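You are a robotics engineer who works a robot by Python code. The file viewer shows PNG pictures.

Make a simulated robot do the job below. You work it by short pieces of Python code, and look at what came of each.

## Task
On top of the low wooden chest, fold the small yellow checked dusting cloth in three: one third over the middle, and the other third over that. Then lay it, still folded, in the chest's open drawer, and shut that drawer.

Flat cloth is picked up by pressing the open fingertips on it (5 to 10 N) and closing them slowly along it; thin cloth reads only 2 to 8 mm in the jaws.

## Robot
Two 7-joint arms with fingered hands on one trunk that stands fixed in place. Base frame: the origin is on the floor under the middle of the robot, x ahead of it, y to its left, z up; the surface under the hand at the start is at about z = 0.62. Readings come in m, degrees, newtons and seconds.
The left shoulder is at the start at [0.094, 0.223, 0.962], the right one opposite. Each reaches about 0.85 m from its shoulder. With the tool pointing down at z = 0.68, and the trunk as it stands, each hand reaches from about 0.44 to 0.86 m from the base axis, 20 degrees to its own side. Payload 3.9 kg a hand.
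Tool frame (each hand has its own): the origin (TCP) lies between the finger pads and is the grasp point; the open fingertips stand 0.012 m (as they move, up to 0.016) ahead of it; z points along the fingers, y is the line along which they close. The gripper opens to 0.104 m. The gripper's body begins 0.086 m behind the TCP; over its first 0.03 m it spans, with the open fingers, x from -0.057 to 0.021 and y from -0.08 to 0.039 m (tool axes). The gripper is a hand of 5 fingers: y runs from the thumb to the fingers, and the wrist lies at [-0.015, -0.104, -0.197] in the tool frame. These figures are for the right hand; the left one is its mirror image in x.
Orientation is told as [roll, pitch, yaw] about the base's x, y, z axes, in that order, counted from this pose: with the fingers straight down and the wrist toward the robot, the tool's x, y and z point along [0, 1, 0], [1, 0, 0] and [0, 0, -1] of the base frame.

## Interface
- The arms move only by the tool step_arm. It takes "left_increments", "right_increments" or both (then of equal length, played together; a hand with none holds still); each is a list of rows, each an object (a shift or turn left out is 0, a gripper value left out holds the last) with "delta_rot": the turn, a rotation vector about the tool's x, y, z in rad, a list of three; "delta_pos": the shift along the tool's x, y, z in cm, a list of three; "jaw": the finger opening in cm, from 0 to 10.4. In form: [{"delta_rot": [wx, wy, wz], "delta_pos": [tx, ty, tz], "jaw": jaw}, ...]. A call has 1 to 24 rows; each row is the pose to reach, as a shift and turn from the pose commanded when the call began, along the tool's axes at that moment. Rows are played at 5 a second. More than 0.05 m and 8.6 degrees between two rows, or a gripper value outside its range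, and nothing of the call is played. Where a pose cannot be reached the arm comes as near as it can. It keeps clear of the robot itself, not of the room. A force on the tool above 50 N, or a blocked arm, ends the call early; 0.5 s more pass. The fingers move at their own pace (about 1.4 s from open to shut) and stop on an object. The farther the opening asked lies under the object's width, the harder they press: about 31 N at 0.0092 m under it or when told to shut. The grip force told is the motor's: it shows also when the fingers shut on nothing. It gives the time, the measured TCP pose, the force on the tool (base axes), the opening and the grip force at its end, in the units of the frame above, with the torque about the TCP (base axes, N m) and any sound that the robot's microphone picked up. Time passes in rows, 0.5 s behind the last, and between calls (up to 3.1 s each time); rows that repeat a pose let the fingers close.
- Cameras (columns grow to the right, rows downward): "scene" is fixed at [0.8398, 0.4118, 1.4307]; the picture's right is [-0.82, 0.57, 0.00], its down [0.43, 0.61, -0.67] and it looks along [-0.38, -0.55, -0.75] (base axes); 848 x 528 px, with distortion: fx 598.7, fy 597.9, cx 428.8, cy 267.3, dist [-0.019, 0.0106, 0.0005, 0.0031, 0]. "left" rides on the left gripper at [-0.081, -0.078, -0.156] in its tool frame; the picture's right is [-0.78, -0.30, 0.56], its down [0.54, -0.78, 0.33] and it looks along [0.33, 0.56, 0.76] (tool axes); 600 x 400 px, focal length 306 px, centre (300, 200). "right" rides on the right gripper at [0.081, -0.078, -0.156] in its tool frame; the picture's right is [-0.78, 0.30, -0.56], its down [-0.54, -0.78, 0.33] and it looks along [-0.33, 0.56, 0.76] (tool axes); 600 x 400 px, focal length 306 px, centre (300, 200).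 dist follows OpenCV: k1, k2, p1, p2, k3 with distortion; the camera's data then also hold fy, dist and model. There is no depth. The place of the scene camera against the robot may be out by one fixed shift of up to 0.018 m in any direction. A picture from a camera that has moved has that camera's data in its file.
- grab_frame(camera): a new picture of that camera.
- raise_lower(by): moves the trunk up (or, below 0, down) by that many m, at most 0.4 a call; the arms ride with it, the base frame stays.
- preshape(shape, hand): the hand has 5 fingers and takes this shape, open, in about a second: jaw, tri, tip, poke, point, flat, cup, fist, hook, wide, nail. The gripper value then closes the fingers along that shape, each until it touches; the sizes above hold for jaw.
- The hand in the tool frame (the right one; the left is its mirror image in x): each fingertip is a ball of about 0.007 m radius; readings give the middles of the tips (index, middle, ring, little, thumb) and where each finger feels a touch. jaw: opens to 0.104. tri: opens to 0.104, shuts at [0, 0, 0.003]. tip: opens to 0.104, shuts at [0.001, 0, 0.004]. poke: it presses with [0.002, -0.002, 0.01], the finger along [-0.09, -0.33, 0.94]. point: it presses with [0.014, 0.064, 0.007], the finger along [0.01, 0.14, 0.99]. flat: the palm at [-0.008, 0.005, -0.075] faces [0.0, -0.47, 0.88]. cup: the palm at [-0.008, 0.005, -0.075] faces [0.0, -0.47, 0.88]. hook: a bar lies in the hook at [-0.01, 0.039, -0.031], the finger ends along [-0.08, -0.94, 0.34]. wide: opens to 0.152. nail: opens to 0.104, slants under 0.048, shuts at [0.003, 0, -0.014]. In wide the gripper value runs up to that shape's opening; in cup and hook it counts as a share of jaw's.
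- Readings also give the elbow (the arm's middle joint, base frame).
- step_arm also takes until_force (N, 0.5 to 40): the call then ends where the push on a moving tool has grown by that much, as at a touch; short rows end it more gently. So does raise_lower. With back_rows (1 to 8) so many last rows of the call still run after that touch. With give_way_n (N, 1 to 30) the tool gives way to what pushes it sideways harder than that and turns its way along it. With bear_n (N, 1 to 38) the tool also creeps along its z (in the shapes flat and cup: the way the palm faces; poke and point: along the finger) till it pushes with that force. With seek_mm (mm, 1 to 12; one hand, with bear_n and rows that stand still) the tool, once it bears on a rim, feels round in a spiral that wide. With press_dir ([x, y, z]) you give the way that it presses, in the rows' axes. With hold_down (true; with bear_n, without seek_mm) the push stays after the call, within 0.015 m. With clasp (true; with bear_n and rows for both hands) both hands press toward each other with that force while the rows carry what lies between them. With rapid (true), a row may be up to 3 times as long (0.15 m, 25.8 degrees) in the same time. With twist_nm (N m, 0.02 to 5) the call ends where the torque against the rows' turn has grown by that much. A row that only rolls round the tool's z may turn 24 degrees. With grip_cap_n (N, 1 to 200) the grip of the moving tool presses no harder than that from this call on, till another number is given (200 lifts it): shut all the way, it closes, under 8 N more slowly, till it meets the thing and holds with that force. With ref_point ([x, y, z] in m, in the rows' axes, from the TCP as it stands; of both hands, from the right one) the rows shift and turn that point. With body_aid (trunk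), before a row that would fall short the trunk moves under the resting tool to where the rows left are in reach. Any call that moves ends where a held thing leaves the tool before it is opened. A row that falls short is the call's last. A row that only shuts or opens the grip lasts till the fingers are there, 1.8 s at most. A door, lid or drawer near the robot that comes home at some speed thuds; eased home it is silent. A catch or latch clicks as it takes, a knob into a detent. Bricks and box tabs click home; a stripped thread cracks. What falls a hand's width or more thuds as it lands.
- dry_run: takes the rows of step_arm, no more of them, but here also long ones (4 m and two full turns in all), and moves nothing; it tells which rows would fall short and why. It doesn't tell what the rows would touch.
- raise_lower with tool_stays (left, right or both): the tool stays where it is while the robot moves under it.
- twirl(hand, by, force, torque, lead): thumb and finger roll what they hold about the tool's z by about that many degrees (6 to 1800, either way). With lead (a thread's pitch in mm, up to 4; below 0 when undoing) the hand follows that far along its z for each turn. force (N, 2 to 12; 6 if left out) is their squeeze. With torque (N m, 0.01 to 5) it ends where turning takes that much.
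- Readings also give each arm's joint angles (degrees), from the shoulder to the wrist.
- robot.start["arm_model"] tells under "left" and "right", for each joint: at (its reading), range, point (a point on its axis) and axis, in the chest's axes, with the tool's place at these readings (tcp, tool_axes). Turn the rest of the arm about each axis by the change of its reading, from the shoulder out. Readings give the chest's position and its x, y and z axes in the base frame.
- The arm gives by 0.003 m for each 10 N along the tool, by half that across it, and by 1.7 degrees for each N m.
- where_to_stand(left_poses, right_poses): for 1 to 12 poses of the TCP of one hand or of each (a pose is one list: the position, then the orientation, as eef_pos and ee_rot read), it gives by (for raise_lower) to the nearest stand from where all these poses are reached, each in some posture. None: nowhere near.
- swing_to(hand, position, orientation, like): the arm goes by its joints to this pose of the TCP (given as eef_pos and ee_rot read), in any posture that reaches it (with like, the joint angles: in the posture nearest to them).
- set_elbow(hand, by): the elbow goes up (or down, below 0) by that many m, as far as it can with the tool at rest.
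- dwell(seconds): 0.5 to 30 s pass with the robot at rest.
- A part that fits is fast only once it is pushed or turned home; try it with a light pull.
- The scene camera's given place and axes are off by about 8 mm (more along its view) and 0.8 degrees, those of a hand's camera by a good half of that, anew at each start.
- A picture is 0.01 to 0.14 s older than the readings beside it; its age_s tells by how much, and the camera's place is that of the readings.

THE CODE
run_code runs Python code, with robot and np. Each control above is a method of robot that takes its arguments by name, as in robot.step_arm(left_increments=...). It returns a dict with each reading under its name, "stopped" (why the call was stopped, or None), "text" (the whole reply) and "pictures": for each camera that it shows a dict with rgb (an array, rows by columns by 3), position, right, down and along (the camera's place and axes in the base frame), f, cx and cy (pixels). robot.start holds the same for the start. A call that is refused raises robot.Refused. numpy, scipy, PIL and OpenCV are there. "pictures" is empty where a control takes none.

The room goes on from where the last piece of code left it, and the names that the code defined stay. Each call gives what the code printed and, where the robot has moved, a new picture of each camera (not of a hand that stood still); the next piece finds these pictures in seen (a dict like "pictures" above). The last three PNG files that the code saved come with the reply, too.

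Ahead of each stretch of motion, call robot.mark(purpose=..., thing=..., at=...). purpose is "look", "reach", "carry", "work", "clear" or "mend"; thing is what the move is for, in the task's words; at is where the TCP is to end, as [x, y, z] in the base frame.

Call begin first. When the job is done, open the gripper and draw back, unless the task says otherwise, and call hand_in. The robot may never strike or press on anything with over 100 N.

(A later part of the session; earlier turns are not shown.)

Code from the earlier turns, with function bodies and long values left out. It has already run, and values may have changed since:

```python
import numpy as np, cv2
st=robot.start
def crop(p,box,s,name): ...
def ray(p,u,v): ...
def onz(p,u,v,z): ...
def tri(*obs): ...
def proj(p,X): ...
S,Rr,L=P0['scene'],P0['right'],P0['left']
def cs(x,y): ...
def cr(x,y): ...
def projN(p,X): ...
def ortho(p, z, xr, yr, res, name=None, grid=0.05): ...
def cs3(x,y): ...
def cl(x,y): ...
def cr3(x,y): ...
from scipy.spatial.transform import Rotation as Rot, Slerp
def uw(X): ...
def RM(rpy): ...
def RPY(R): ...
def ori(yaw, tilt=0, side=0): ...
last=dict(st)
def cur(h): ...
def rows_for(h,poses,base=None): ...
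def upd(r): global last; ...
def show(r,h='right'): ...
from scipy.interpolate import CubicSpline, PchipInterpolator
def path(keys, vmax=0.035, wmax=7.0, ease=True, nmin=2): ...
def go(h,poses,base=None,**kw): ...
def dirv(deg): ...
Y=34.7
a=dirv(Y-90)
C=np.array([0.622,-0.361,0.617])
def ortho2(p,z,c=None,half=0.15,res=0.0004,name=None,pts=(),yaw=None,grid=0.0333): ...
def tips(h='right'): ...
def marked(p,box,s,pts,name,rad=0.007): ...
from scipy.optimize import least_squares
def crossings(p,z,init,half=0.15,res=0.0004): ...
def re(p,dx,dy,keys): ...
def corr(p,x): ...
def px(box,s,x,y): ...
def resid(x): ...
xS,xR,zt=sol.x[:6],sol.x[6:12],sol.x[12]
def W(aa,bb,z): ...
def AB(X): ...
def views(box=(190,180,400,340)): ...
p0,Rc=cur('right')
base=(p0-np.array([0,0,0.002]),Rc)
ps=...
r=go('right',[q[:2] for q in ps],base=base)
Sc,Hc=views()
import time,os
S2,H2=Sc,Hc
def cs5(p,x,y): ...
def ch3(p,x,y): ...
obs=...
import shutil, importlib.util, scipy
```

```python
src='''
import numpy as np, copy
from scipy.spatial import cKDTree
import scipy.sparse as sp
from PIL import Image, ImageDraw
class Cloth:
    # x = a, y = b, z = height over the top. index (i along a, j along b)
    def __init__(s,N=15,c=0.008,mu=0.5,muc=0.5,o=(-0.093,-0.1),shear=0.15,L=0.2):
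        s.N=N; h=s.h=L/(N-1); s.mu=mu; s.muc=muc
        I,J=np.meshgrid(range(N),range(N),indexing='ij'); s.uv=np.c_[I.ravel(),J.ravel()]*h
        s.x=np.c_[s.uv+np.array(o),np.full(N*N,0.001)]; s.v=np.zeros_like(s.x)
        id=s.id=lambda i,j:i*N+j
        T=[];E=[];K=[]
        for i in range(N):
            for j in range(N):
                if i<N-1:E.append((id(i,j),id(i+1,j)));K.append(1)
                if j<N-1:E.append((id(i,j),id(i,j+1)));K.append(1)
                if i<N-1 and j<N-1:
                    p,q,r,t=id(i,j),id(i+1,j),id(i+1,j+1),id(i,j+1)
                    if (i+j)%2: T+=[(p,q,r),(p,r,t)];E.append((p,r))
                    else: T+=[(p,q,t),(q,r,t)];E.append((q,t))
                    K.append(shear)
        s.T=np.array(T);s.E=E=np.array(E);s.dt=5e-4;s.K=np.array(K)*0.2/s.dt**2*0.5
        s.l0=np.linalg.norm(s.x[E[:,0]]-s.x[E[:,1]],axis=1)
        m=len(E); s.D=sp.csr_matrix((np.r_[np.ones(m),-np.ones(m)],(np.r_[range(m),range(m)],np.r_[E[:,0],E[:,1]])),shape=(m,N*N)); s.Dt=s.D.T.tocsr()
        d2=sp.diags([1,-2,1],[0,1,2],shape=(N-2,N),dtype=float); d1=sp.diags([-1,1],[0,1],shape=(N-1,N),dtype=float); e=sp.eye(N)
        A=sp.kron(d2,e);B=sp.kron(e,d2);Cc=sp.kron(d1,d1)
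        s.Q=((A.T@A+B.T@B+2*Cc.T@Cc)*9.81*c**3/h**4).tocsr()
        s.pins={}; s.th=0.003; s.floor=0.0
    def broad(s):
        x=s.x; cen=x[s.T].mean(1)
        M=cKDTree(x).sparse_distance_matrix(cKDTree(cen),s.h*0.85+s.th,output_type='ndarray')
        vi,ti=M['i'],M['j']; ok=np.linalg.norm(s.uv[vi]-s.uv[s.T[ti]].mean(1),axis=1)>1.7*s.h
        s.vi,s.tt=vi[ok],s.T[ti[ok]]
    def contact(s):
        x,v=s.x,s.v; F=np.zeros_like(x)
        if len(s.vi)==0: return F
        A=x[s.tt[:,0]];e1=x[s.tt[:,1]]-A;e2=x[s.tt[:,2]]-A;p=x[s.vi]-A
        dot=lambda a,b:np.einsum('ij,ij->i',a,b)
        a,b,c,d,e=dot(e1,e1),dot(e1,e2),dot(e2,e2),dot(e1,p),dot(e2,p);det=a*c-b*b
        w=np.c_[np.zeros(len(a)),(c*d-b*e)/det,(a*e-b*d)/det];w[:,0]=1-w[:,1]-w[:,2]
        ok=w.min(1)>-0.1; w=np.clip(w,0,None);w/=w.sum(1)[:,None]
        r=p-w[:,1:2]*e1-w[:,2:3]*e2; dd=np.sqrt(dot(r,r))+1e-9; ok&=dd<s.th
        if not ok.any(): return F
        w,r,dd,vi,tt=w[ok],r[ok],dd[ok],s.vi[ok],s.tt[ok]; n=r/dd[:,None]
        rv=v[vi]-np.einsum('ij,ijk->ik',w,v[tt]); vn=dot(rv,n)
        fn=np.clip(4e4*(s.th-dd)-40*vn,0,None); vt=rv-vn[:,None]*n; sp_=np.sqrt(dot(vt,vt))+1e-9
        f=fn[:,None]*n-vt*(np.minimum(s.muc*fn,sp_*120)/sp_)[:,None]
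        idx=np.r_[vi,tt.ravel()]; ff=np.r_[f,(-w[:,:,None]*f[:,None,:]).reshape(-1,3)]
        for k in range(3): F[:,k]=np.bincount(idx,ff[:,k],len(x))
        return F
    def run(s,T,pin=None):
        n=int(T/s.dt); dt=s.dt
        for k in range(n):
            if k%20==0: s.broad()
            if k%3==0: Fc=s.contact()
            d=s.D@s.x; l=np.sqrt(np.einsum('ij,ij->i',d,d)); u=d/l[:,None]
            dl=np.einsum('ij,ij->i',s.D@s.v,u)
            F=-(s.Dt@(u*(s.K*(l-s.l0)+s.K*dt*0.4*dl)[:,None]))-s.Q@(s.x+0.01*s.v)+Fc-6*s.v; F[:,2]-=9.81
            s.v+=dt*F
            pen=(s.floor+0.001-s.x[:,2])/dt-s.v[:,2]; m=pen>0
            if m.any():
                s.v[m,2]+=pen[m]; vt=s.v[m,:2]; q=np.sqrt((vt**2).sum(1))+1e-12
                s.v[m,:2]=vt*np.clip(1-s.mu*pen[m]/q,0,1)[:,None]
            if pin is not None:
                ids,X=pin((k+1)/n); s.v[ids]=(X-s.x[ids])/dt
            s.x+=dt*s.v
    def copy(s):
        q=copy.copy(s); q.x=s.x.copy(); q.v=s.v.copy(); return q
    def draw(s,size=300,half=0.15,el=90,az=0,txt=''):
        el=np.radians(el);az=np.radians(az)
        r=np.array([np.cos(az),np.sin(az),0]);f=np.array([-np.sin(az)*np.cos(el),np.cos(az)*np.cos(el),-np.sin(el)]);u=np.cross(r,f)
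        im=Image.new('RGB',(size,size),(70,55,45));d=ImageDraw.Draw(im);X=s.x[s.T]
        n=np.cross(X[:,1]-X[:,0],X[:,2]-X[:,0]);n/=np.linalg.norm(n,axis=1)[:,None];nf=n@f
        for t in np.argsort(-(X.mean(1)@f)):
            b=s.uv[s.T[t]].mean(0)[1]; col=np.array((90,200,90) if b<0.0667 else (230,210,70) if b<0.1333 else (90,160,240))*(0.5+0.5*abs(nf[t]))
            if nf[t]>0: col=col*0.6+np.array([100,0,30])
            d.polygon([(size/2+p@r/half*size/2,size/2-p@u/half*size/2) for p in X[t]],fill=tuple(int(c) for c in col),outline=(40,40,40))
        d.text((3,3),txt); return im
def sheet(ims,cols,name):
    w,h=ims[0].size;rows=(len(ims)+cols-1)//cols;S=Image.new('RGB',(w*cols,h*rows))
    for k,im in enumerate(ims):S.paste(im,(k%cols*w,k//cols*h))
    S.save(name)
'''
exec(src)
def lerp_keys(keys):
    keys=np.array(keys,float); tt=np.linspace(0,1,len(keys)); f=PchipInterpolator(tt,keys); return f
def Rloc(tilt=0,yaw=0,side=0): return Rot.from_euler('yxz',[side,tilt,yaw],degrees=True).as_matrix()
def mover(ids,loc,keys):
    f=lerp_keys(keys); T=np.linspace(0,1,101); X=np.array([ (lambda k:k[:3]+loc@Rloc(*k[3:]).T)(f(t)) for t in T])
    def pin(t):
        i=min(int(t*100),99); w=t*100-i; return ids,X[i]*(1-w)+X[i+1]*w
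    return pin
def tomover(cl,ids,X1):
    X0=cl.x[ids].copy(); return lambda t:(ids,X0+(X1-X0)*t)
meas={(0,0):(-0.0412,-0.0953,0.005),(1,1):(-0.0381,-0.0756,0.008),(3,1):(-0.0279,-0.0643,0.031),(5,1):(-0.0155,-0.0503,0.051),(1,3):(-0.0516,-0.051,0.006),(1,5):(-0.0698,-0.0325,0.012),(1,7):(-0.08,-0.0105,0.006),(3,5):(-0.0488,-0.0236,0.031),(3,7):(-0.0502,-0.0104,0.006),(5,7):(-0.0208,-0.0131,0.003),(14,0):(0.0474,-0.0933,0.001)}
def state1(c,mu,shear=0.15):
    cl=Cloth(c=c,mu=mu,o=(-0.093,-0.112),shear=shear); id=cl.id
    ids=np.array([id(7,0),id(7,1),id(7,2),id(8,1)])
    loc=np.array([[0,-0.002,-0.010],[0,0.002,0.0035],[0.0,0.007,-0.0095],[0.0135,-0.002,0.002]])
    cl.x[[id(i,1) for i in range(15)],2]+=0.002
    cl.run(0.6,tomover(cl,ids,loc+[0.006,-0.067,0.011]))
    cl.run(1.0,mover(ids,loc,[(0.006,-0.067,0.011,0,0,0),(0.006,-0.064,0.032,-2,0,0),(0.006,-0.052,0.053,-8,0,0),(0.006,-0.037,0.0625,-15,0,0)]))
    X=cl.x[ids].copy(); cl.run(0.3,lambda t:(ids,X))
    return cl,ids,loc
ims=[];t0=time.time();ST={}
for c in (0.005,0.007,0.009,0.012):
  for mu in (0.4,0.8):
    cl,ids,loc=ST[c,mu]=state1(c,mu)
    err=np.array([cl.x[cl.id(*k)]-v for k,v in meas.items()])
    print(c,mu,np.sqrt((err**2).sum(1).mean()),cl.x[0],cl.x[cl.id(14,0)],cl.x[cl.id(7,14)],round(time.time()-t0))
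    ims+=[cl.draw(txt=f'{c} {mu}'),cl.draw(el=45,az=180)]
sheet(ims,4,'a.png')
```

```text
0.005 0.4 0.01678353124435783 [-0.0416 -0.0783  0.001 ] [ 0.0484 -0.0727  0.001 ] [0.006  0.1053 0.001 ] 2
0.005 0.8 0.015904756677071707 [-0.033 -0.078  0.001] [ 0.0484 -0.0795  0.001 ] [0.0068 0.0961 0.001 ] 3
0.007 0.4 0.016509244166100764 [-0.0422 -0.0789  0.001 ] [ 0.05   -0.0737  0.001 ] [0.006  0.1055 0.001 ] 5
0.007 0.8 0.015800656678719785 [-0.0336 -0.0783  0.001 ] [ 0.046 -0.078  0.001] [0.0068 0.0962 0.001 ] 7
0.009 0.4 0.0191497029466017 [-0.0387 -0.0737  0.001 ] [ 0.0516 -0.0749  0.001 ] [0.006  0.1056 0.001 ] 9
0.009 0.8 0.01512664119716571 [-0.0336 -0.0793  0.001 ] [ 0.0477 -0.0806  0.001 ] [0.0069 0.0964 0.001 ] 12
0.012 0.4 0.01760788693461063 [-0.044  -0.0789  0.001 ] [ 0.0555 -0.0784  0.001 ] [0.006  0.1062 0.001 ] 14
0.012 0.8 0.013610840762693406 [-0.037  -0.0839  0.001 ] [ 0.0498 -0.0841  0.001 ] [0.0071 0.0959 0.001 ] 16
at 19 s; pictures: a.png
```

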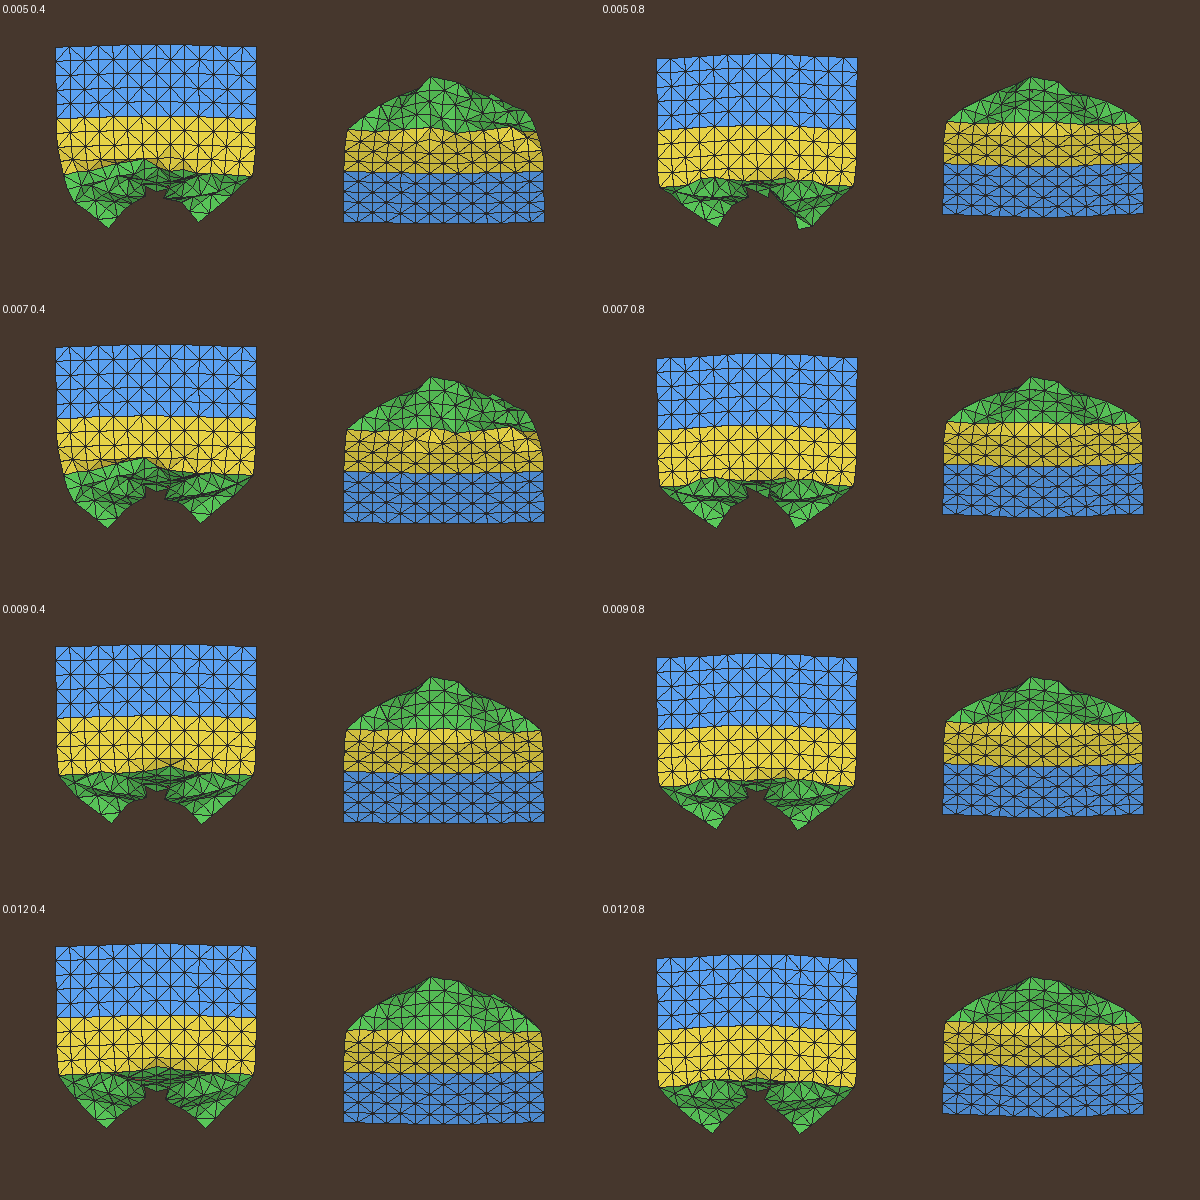

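```python
def state1(c,mu,shear=0.15):
    cl=Cloth(c=c,mu=mu,o=(-0.093,-0.117),shear=shear); id=cl.id
    ids=np.array([id(7,0),id(7,1),id(7,2),id(8,1)])
    loc=np.array([[0,-0.002,-0.010],[0,0.002,0.0035],[0.0,0.007,-0.0095],[0.0135,-0.002,0.002]])
    cl.x[[id(i,1) for i in range(15)],2]+=0.002
    far=np.array([id(i,j) for i in range(15) for j in range(8,15)]); Xf=cl.x[far].copy()
    m=tomover(cl,ids,loc+[0.006,-0.067,0.011])
    cl.run(0.6,lambda t:(np.r_[ids,far],np.r_[m(t)[1],Xf]))
    cl.run(1.0,mover(ids,loc,[(0.006,-0.067,0.011,0,0,0),(0.006,-0.064,0.032,-2,0,0),(0.006,-0.052,0.053,-8,0,0),(0.006,-0.037,0.0625,-15,0,0)]))
    X=cl.x[ids].copy(); cl.run(0.3,lambda t:(ids,X))
    return cl,ids,loc
ims=[];t0=time.time();ST={}
for c in (0.007,0.010,0.013,0.017):
  for sh in (0.01,0.1):
    cl,ids,loc=ST[c,sh]=state1(c,0.8,sh)
    err=np.array([cl.x[cl.id(*k)]-v for k,v in meas.items()])
    print(c,sh,np.sqrt((err**2).sum(1).mean()),err.mean(0),cl.x[0],cl.x[cl.id(14,0)],cl.x[cl.id(7,14)],round(time.time()-t0))
k0=(0.006,-0.037,0.0625,-15,0,0)
strat={'plain':[k0,(0.006,-0.015,0.055,-25,0,0),(0.006,0.0,0.035,-30,0,0),(0.006,0.004,0.015,-30,0,0)],
'tilt70':[k0,(0.006,-0.015,0.055,-45,0,0),(0.006,0.0,0.035,-70,0,0),(0.006,0.004,0.02,-70,0,0)],
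'high':[k0,(0.006,-0.01,0.09,-25,0,0),(0.006,0.04,0.10,-45,0,0),(0.006,0.07,0.08,-60,0,0),(0.006,0.04,0.05,-60,0,0),(0.006,0.004,0.02,-45,0,0)],
'over':[k0,(0.006,0.0,0.06,-35,0,0),(0.006,0.05,0.04,-55,0,0),(0.006,0.06,0.02,-60,0,0),(0.006,0.03,0.02,-60,0,0),(0.006,0.004,0.02,-45,0,0)]}
for key in [(0.010,0.1),(0.013,0.1)]:
  for nm,ks in strat.items():
    cl,ids,loc=ST[key]; q=cl.copy(); q.run(0.4*len(ks),mover(ids,loc,ks)); ims.append(q.draw(txt=f'{key} {nm} held')); q.run(0.6); ims.append(q.draw(txt='released'))
sheet(ims,4,'a.png'); print(time.time()-t0)
```

```text
0.007 0.01 0.015816777207434095 [-0.0014 -0.0039 -0.007 ] [-0.0407 -0.0914  0.001 ] [ 0.0479 -0.0836  0.001 ] [0.007  0.0843 0.001 ] 2
0.007 0.1 0.01413515081514487 [-0.0011 -0.0004 -0.0043] [-0.0327 -0.0844  0.001 ] [ 0.0385 -0.0806  0.001 ] [0.007  0.0883 0.001 ] 3
0.01 0.01 0.01583216072279634 [-0.0005 -0.0037 -0.007 ] [-0.0406 -0.0915  0.001 ] [ 0.049  -0.0845  0.001 ] [0.007  0.0842 0.001 ] 5
0.01 0.1 0.015490204349805232 [-0.0002  0.0011 -0.0059] [-0.0308 -0.0833  0.001 ] [ 0.0412 -0.0826  0.001 ] [0.007  0.0884 0.001 ] 7
0.013 0.01 0.015756179407844764 [-0.001  -0.0047 -0.0064] [-0.0414 -0.0927  0.001 ] [ 0.0503 -0.0863  0.001 ] [0.007  0.0842 0.001 ] 8
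0.013 0.1 0.013933253153020273 [-0.0012 -0.0016 -0.0049] [-0.0347 -0.0883  0.001 ] [ 0.046  -0.0881  0.001 ] [0.007  0.0887 0.001 ] 10
0.017 0.01 0.01572732888949008 [-0.0004 -0.0071 -0.0055] [-0.0438 -0.0959  0.001 ] [ 0.0518 -0.0875  0.001 ] [0.007  0.0849 0.001 ] 11
0.017 0.1 0.01358090701388885 [-0.0025 -0.0037 -0.0036] [-0.0392 -0.0935  0.001 ] [ 0.0469 -0.0904  0.001 ] [0.007  0.0897 0.001 ] 13
39.53751587867737
at 19 s; pictures: a.png
```

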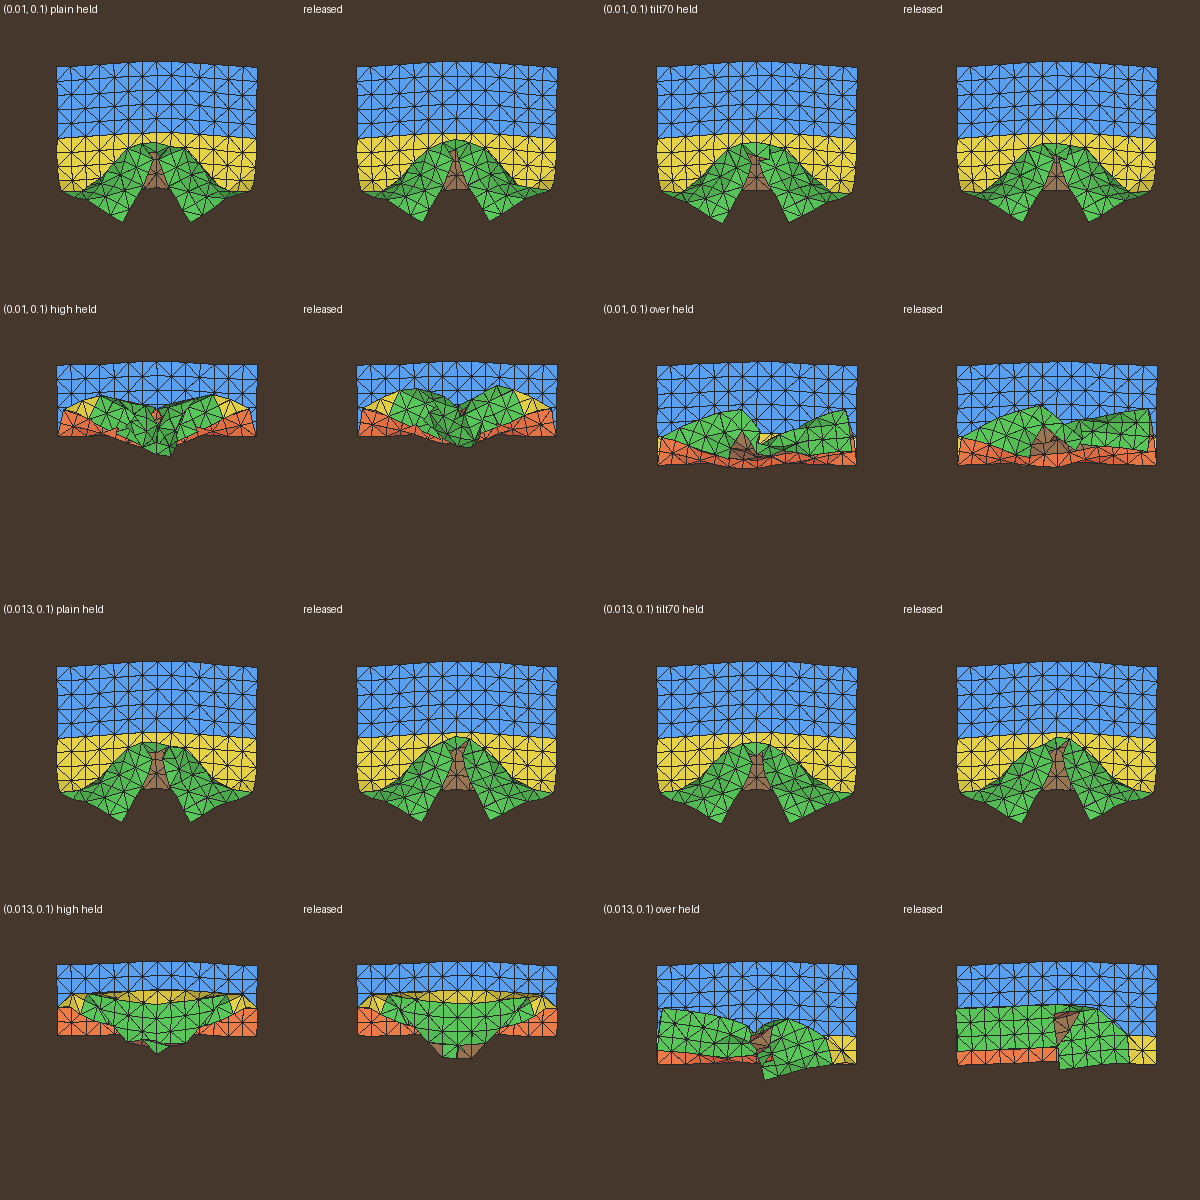

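```python
ims=[];t0=time.time()
for c in (0.013,0.017,0.021,0.026):
  for sh in (0.1,0.7):
    cl,ids,loc=ST[c,sh]=state1(c,0.9,sh)
    err=np.array([cl.x[cl.id(*k)]-v for k,v in meas.items()])
    print(c,sh,np.sqrt((err**2).sum(1).mean()),err.mean(0),cl.x[0],cl.x[cl.id(14,0)],cl.x[cl.id(7,14)],round(time.time()-t0))
    ims+=[cl.draw(txt=f'{c} {sh}'),cl.draw(el=45,az=180)]
print(np.round(err,3))
sheet(ims,4,'a.png')
```

```text
0.013 0.1 0.01400372204827175 [-0.0011 -0.002  -0.0049] [-0.0347 -0.0888  0.001 ] [ 0.0459 -0.0882  0.001 ] [0.007  0.0882 0.001 ] 3
0.013 0.7 0.011864336075901361 [ 0.0026  0.0007 -0.0003] [-0.0206 -0.0815  0.0015] [ 0.0498 -0.098   0.0089] [0.0071 0.0833 0.001 ] 5
0.017 0.1 0.013741573933267524 [-0.0022 -0.0041 -0.0036] [-0.0388 -0.0939  0.001 ] [ 0.047  -0.0904  0.001 ] [0.007  0.0893 0.001 ] 8
0.017 0.7 0.014181380758084564 [-0.002  -0.0035 -0.001 ] [-0.0365 -0.0876  0.001 ] [ 0.0508 -0.0883  0.001 ] [0.007 0.083 0.001] 10
0.021 0.1 0.014325040581081356 [-0.0028 -0.0047 -0.0017] [-0.0391 -0.093   0.001 ] [ 0.0477 -0.088   0.001 ] [0.007 0.091 0.001] 12
0.021 0.7 0.016717260291104697 [-0.0041 -0.0045  0.0029] [-0.0431 -0.0927  0.0109] [ 0.0541 -0.0899  0.0077] [0.007  0.0842 0.001 ] 15
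0.026 0.1 0.02663487234264244 [-0.004  -0.007   0.0078] [-0.0635 -0.1041  0.0382] [ 0.0747 -0.0997  0.0346] [0.0069 0.0923 0.001 ] 17
0.026 0.7 0.033798199147604735 [-0.0075 -0.0043  0.0145] [-0.0712 -0.0964  0.052 ] [ 0.0791 -0.0989  0.0454] [0.0071 0.0844 0.001 ] 19
[[-0.03  -0.001  0.047]
 [-0.029 -0.001  0.043]
 [-0.017  0.004  0.027]
 [-0.005  0.006  0.012]
 [-0.024 -0.007  0.026]
 [-0.008 -0.011 -0.004]
 [ 0.001 -0.006 -0.005]
 [-0.001 -0.019 -0.024]
 [-0.    -0.005 -0.005]
 [-0.001 -0.002 -0.002]
 [ 0.032 -0.006  0.044]]
at 19 s; pictures: a.png
```

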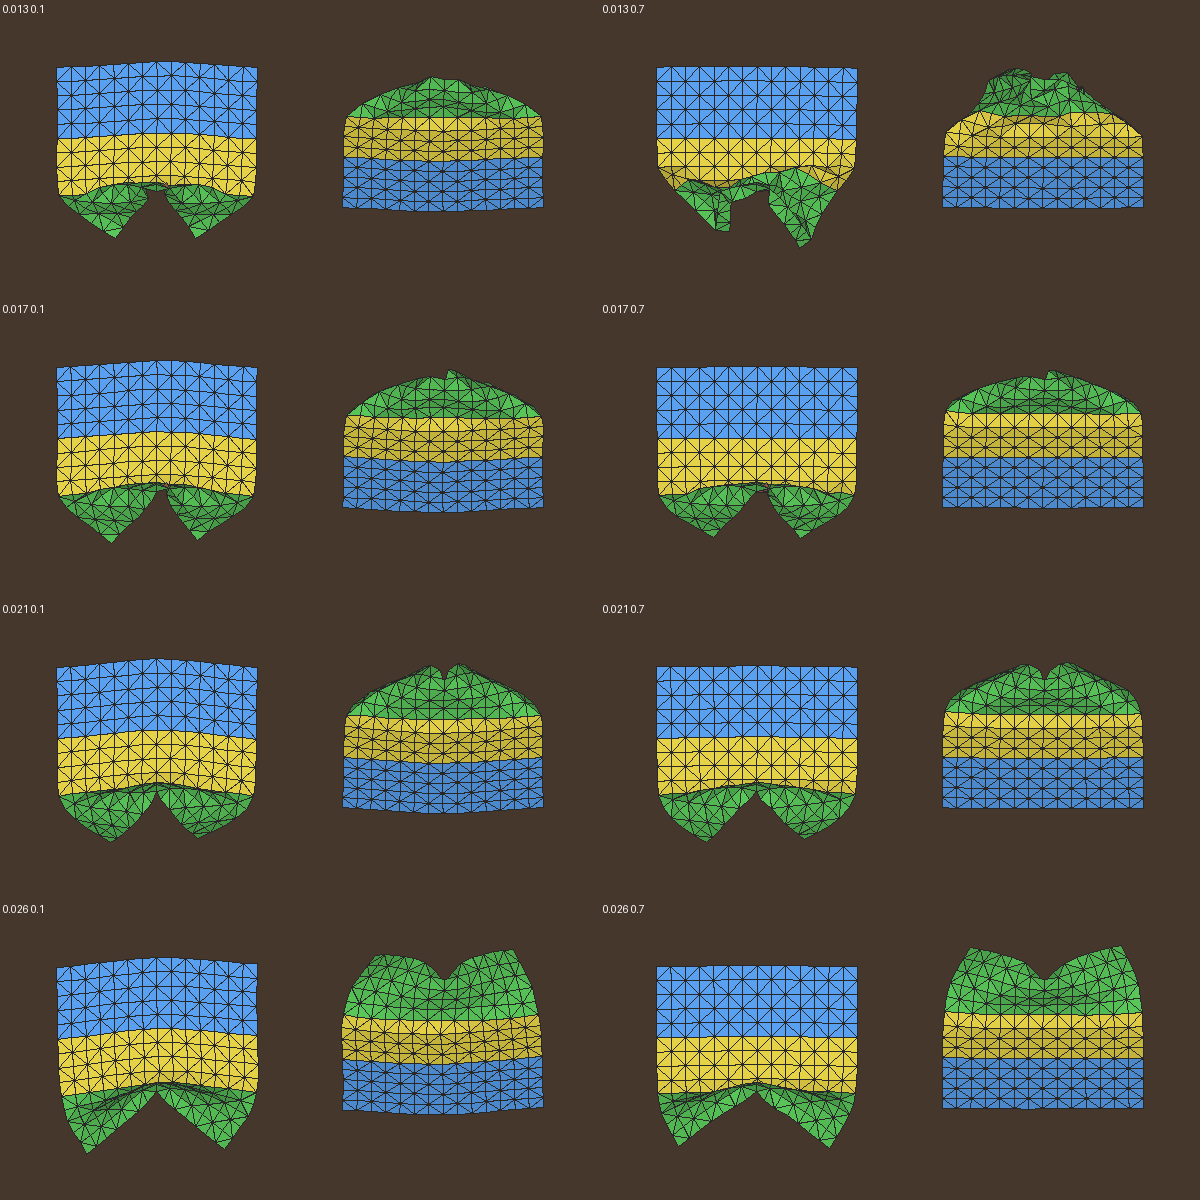

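```python
def arc(p0,p1,h,n=7):
    p0=np.array(p0,float);p1=np.array(p1,float); th=np.linspace(0,np.pi,n)
    return [np.r_[p0+(p1-p0)*(1-np.cos(t))/2+np.array([0,0,h*np.sin(t)]),0,0,0] for t in th]
def carry(q,vs,tg,h=0.045,T=1.6,hold=None):
    ids=np.array([q.id(*v) for v in vs]); ms=[mover(np.array([i]),np.zeros((1,3)),arc(q.x[i],t,h)) for i,t in zip(ids,tg)]
    def pin(t):
        X=np.vstack([m(t)[1] for m in ms])
        return (ids,X) if hold is None else (np.r_[ids,hold],np.r_[X,Xh])
    if hold is not None: Xh=q.x[hold].copy()
    q.run(T,pin)
ims=[];t0=time.time()
for c in (0.009,0.014):
    cl,ids,loc=ST[c,0.3]=state1(c,0.8,0.3)
    q=cl.copy(); q.run(1.4,mover(ids,loc,strat['plain'])); q.run(0.4); ims.append(q.draw(txt=f'{c} A mid'))
    carry(q,[(1,1)],[(-0.080,0.002,0.012)],h=0.03); q.run(0.4); ims.append(q.draw(txt='near corner'))
    carry(q,[(13,1)],[(0.094,0.002,0.012)],h=0.03); q.run(0.4); ims.append(q.draw(txt='far corner'))
    q=Cloth(c=c,mu=0.8,o=(-0.093,-0.117),shear=0.3)
    carry(q,[(1,1),(13,1)],[(-0.079,0.002,0.012),(0.093,0.002,0.012)]); q.run(0.4); ims.append(q.draw(txt='two hands'))
    q=Cloth(c=c,mu=0.8,o=(-0.093,-0.117),shear=0.3)
    carry(q,[(1,1)],[(-0.079,0.002,0.012)]); q.run(0.4); ims.append(q.draw(txt='seq 1'))
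    carry(q,[(13,1)],[(0.094,0.002,0.012)]); q.run(0.4); ims.append(q.draw(txt='seq 2'))
    q=cl.copy(); q.run(1.2,mover(ids,loc,[k0,(0.006,-0.06,0.05,-8,0,0),(0.006,-0.085,0.03,0,0,0),(0.006,-0.10,0.012,0,0,0)])); q.run(0.4); ims.append(q.draw(txt='laid back'))
    q=Cloth(c=c,mu=0.8,o=(-0.093,-0.117),shear=0.3)
    carry(q,[(3,1),(11,1)],[(-0.05,0.002,0.012),(0.064,0.002,0.012)]); q.run(0.4); ims.append(q.draw(txt='two hands quarter'))
sheet(ims,4,'a.png'); print(time.time()-t0)
```

```text
50.22159481048584
at 19 s; pictures: a.png
```

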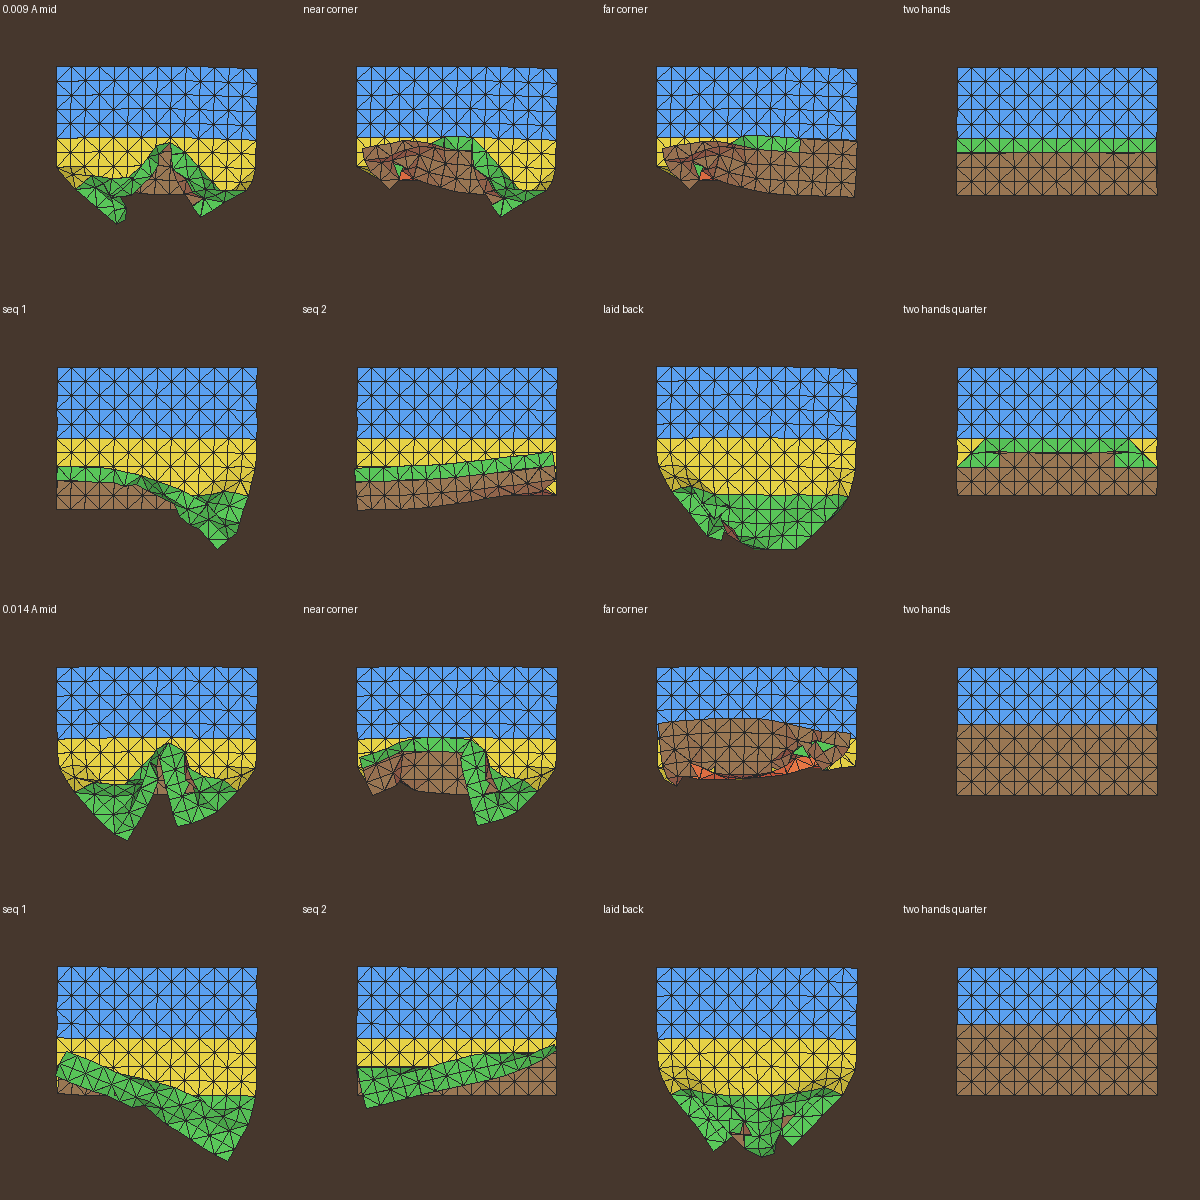

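```python
def oriL(yaw,side=0,tilt=0):
    # side: roll about the jaw axis (tool y); tilt about tool x
    return RM([side,-tilt,yaw])
def pose(p,R): return [float(v) for v in p]+[float(v) for v in RPY(R)]
r_=robot.where_to_stand(left_poses=[pose(W(-0.075,-0.09,0.633),oriL(-55,0,20))]); print({k:v for k,v in r_.items() if k!='pictures'})
t0=time.time()
for yaw in (-160,-145,-125,-100,-80,-55,-30,-10,15,35):
    row=[]
    for side in (-45,-30,-15,0,15,30,45):
        R=oriL(yaw,side)
        r_=robot.where_to_stand(left_poses=[pose(W(-0.075,-0.09,0.633),R)])
        row.append(r_.get('by',r_['text'][:30]))
    print(yaw,row,round(time.time()-t0))
```

```text
{'stopped': None, 'text': 'by: 0.0', 'by': 0.0}
-160 [None, None, None, None, None, None, None] 1
-145 [None, None, None, None, None, None, None] 3
-125 [None, None, None, None, None, None, 0.0] 4
-100 [None, None, None, None, None, None, None] 6
-80 [None, None, None, None, None, None, None] 7
-55 [None, None, None, None, None, None, None] 9
-30 [0.0, 0.0, None, None, None, None, None] 10
-10 [None, None, None, None, None, None, None] 12
15 [None, None, None, None, None, None, None] 13
35 [None, None, None, None, None, None, None] 14
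at 19 s; pictures: scene
```

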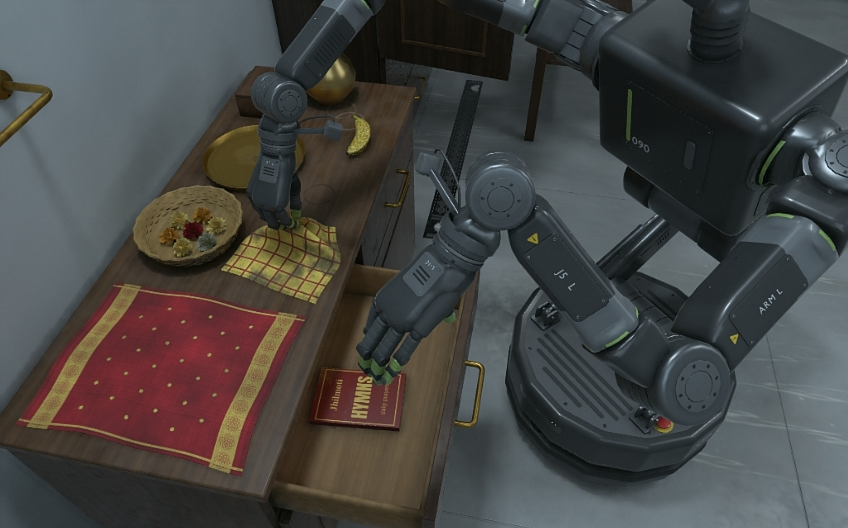

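```python
AM=st['arm_model']; CP=np.array(st['chest position']); CA=np.array(st['chest axes']).T
def fk(h,q,links=False):
    m=AM[h]; R=np.eye(3); p=np.zeros(3); pts=[]
    for i in range(7):
        ax=np.array(m['axis'][i]); ax=ax/np.linalg.norm(ax); pt=np.array(m['point'][i])
        pts.append(CP+CA@(R@pt+p))
        Ri=Rot.from_rotvec(ax*np.radians(q[i]-m['at'][i])).as_matrix()
        p=R@(pt-Ri@pt)+p; R=R@Ri
    X=CP+CA@(R@np.array(m['tcp'])+p); RR=CA@R@np.array(m['tool_axes']).T
    return (X,RR,pts) if links else (X,RR)
print(fk('right',last['right_joint angles'])[0],last['right_eef_pos'],RPY(fk('right',last['right_joint angles'])[1]))
def ik(h,X,R,q0=None,w=0.0005):
    lim=np.array(AM[h]['range']); mid=lim.mean(1); hw=(lim[:,1]-lim[:,0])/2
    q0=np.array(AM[h]['at'] if q0 is None else q0,float)
    def f(q):
        x,r=fk(h,q); m=np.minimum(q-lim[:,0],lim[:,1]-q)
        return np.r_[(x-X),0.2*Rot.from_matrix(r@R.T).as_rotvec(),w*np.clip(20-m,0,None)/20]
    s=least_squares(f,np.clip(q0,lim[:,0]+0.1,lim[:,1]-0.1),bounds=(lim[:,0],lim[:,1]),max_nfev=60)
    return s.x,np.linalg.norm(s.fun[:6]),np.minimum(s.x-lim[:,0],lim[:,1]-s.x).min()
for yaw in (-150,-135,-120,-105,-90):
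    for side in (30,45,60):
        R=oriL(yaw,side); out=[]
        for X in (W(-0.075,-0.10,0.633),W(-0.075,0.0,0.64),W(-0.075,0.06,0.633)):
            out.append(robot.where_to_stand(left_poses=[pose(X,R)])['by'])
        X=W(-0.075,-0.10,0.633)
        best=min((ik('left',X,R,q0) for q0 in (None,[80,-10,-20,40,0,-60,100],[80,-10,-60,40,60,-20,-100],[80,-10,-60,40,-60,20,100])),key=lambda s:s[1])
        print(yaw,side,out,np.round(best[0]),round(best[1],4))
```

```text
[ 0.5926 -0.3839  0.6884] [0.5948, -0.3865, 0.6844] [-0.1306 15.0678 34.7322]
-150 30 [None, None, None] [ 87. -23. -90.  41. -66.  49.  67.] 0.0395
-150 45 [None, None, None] [ 84. -23. -90.  39. -59.  44.  51.] 0.0128
-150 60 [None, None, None] [ 79. -20. -90.  41. -46.  37.  29.] 0.0
-135 30 [None, None, None] [ 86. -23. -90.  44. -76.  41.  87.] 0.0238
-135 45 [0.0, None, None] [ 82. -22. -90.  47. -79.  32.  79.] 0.0
-135 60 [0.0, 0.0, None] [ 76. -16. -90.  56. -84.  18.  70.] 0.0
-120 30 [None, None, None] [ 85. -23. -90.  49. -97.  36. 115.] 0.0147
-120 45 [0.0, 0.0, None] [ 80. -21. -90.  56.  61. -28. -56.] 0.0
-120 60 [0.0, 0.0, 0.0] [ 73. -17. -90.  63.  27. -20. -40.] 0.0
-105 30 [None, None, None] [  83.  -23.  -90.   55. -122.   37.  148.] 0.0145
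-105 45 [0.0, 0.0, 0.0] [  77.  -23.  -90.   59. -151.   36.  159.] 0.0017
-105 60 [0.0, 0.0, 0.0] [ 69. -21. -90.  63.  -1. -35. -11.] 0.0
-90 30 [None, 0.0, None] [ 81. -23. -90.  60.  37. -43.  -5.] 0.0232
-90 45 [None, 0.0, 0.0] [ 74. -23. -90.  63.  12. -46.  -0.] 0.0205
-90 60 [None, 0.0, 0.0] [ 65. -23. -90.  64. -13. -46.   1.] 0.0201
at 19 s; pictures: scene
```

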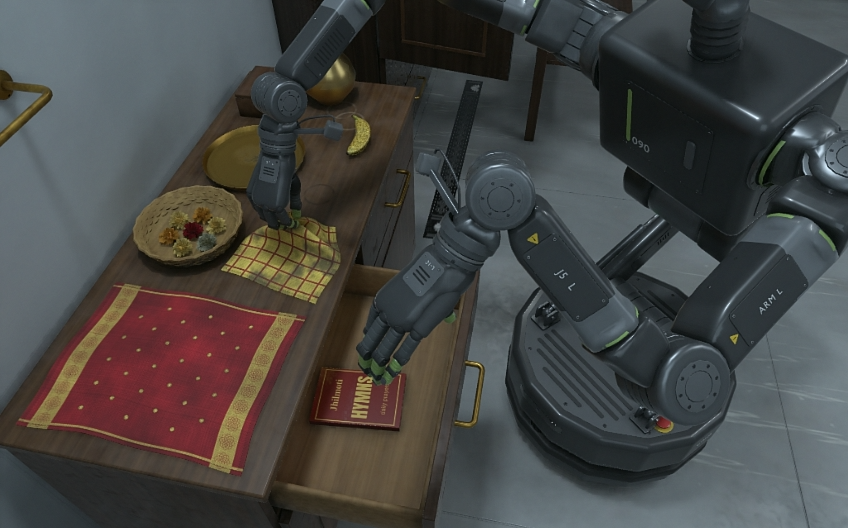

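```python
src2=src.replace("if k%3==0: Fc=s.contact()","if k%2==0: Fc=s.contact()").replace("4e4*(s.th-dd)-40*vn","6e4*(s.th-dd)-30*vn").replace("sp_*120","sp_*60").replace("s.th=0.003","s.th=0.004").replace("*0.2/s.dt**2*0.5","*0.25/s.dt**2").replace("s.K*dt*0.4*dl","s.K*dt*0.25*dl")
exec(src2)
N=13; hh=0.2/12
def pinch_cluster(cl,i,sgn=1,j0=0):
    id=cl.id; j=(lambda k:k) if sgn>0 else (lambda k:cl.N-1-k)
    ids=np.array([id(i,j(0)),id(i,j(1)),id(i,j(2))])
    loc=np.array([[0,-0.005*sgn,-0.0095],[0,0,0.0064],[0.0,0.005*sgn,-0.0095]])
    return ids,loc
def do_pinch(cl,i,sgn=1,T=0.5):
    ids,loc=pinch_cluster(cl,i,sgn); X0=cl.x[ids].copy()
    d=(X0[2]-X0[0])*sgn; yaw=np.degrees(np.arctan2(d[1],d[0]))-90
    c=(X0[0]+X0[2])/2; c[2]=0.011+max(0,X0[[0,2],2].min()-0.001)*0.5
    X1=c+loc@Rloc(0,yaw).T
    def pin(t):
        X=X0+(X1-X0)*t; X[1,2]=X0[1,2]+(X1[1,2]-X0[1,2])*np.sqrt(t); return ids,X
    cl.run(T,pin); return ids,loc,c,yaw
def fold_corner(cl,i,sgn,tg,h,tilt=30,T=1.5,yaw1=0,bulge=0):
    ids,loc,c,yaw=do_pinch(cl,i,sgn)
    ks=arc(c,tg,h,9)
    for n_,k in enumerate(ks): u=n_/8; k[3]=-sgn*tilt*u; k[4]=yaw+(yaw1-yaw)*u; k[0]+=bulge*np.sin(np.pi*u)
    cl.run(T,mover(ids,loc,ks)); im=cl.draw(txt='held'); cl.run(0.5); return im
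def st13(c,sh):
    cl=Cloth(N=13,c=c,mu=0.7,o=(-0.093,-0.105),shear=sh)
    ids,loc,c0,_=do_pinch(cl,6)
    cl.x[:,1]+=-0.067-c0[1]; cl.x[:,1]+=0
    return cl,ids,loc
ims=[];t0=time.time()
for c,sh in ((0.008,0.4),(0.011,0.4),(0.014,0.4)):
    q=Cloth(N=13,c=c,mu=0.7,o=(-0.093,-0.117),shear=sh)
    ims.append(fold_corner(q,1,1,(-0.076,-0.003,0.013),0.04)); ims.append(q.draw(txt=f'{c} seq 1'))
    ims.append(fold_corner(q,11,1,(0.090,-0.003,0.013),0.04)); ims.append(q.draw(txt='seq 2'))
    print(time.time()-t0)
sheet(ims,4,'a.png')
```

```text
8.39642333984375
15.787485599517822
25.66061496734619
at 19 s; pictures: a.png
```

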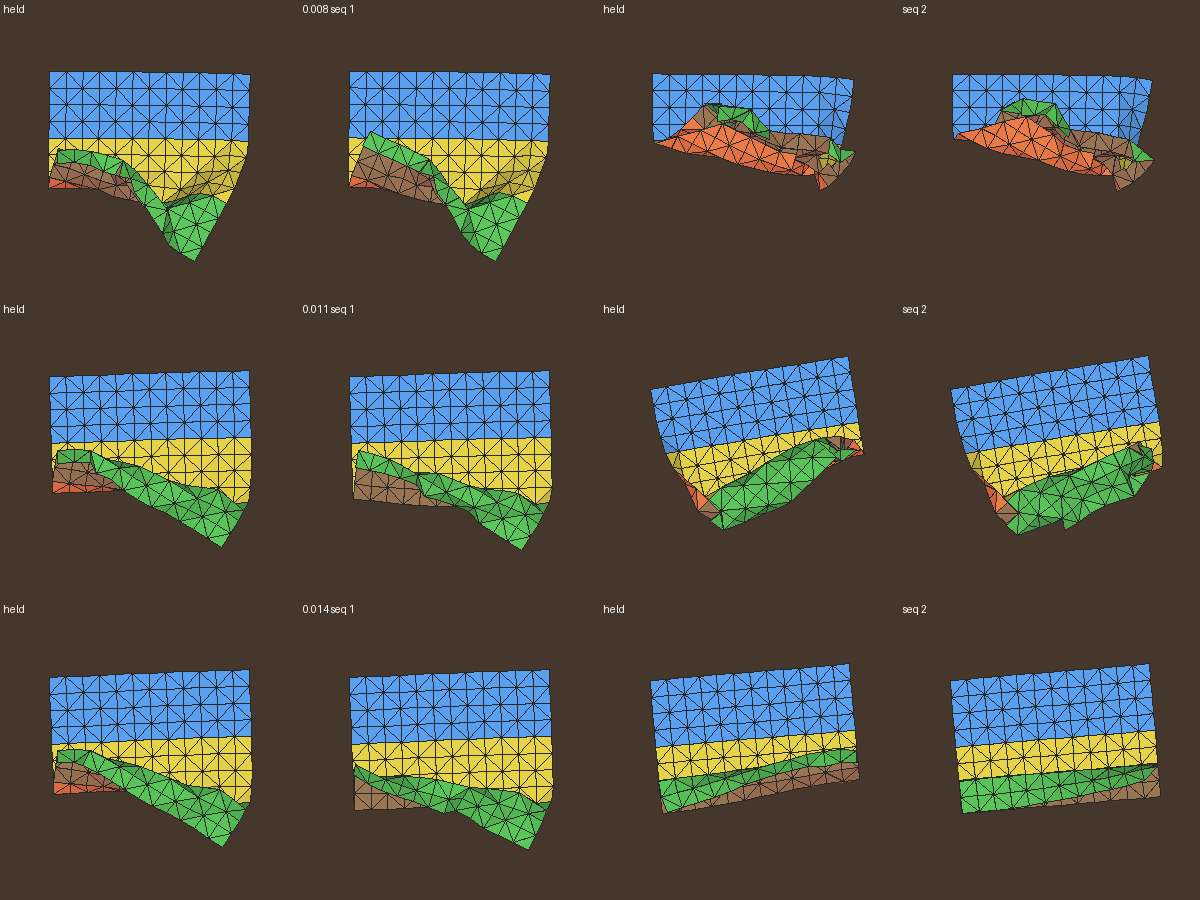

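```python
S0c,R0c=corr(S,xS),corr(Rr,xR)
def gam(im,g=0.7): return Image.fromarray((255*(np.asarray(im)/255.)**g).astype('u1'))
ims=[]
for z in (0.655,0.67):
    for p in (S0c,R0c):
        ims.append(gam(ortho2(p,z,c=C+0.2*a,half=0.15,res=0.00055)))
sheet(ims,2,'a.png')
```

```text
at 19 s; pictures: a.png
```

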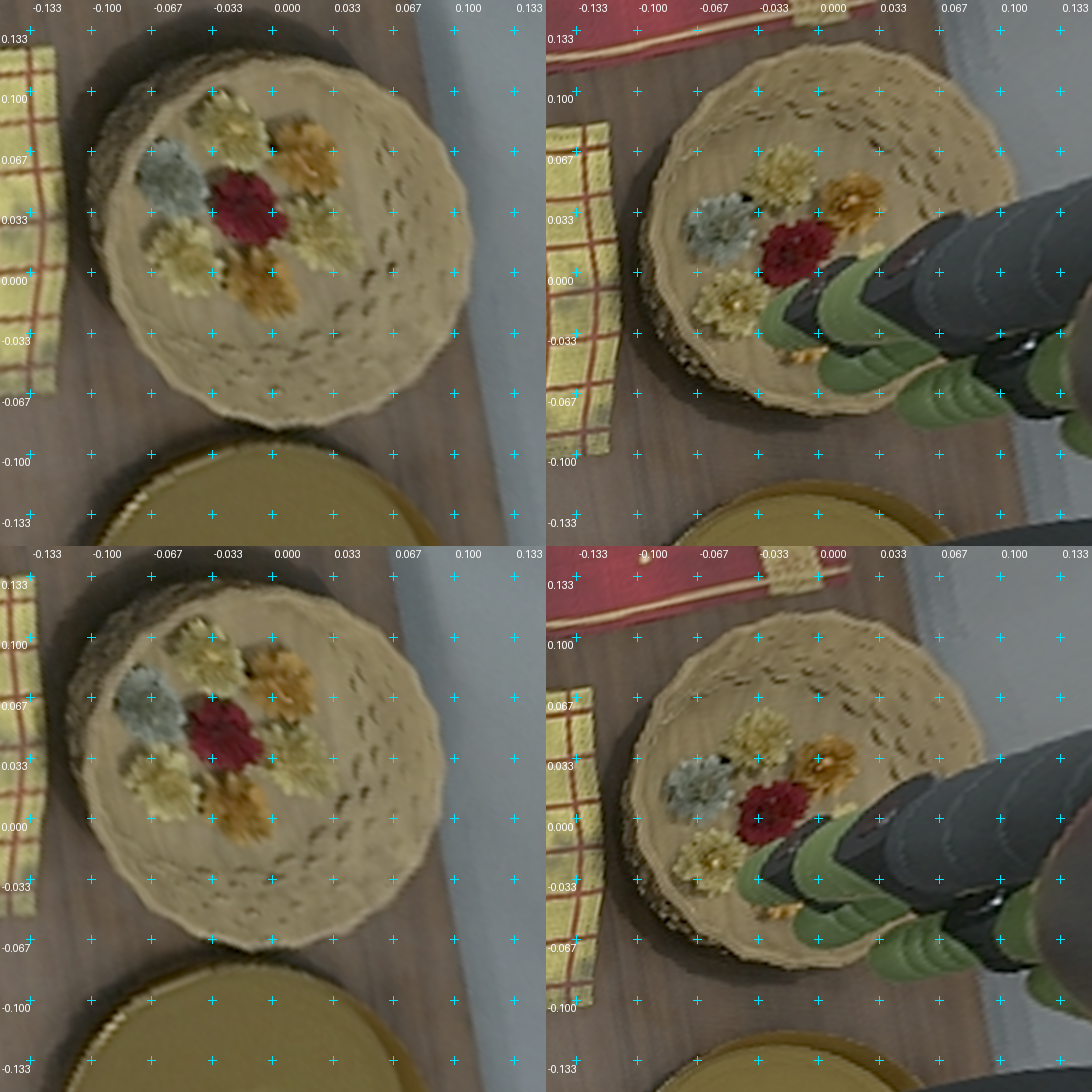

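```python
exec(src.replace("if k%3==0: Fc=s.contact()","if k%2==0: Fc=s.contact()").replace("sp_*120","sp_*80").replace("s.th=0.003","s.th=0.004").replace("4e4*(s.th-dd)-40*vn","2e4*(s.th-dd)-40*vn"))
ims=[];t0=time.time()
for c,sh in ((0.006,0.3),(0.009,0.3),(0.012,0.3)):
    q=Cloth(N=13,c=c,mu=0.7,o=(-0.093,-0.117),shear=sh)
    carry(q,[(1,0)],[(-0.076,0.014,0.015)],h=0.05); q.run(0.4); ims.append(q.draw(txt=f'{c} seq 1'))
    carry(q,[(11,0)],[(0.09,0.014,0.015)],h=0.05); q.run(0.4); ims.append(q.draw(txt='seq 2'))
    q=Cloth(N=13,c=c,mu=0.7,o=(-0.093,-0.117),shear=sh)
    carry(q,[(1,0),(11,0)],[(-0.076,0.014,0.015),(0.09,0.014,0.015)],h=0.05); q.run(0.4); ims.append(q.draw(txt='two 1,11'))
    q=Cloth(N=13,c=c,mu=0.7,o=(-0.093,-0.117),shear=sh)
    carry(q,[(2,0),(10,0)],[(-0.06,0.014,0.015),(0.073,0.014,0.015)],h=0.05); q.run(0.4); ims.append(q.draw(txt='two 2,10'))
    q=Cloth(N=13,c=c,mu=0.7,o=(-0.093,-0.117),shear=sh)
    carry(q,[(6,0)],[(0.007,0.014,0.015)],h=0.05); q.run(0.4); ims.append(q.draw(txt='mid'))
    print(time.time()-t0)
sheet(ims,5,'a.png')
```

```text
17.827677488327026
33.66863775253296
48.99811339378357
at 19 s; pictures: a.png
```

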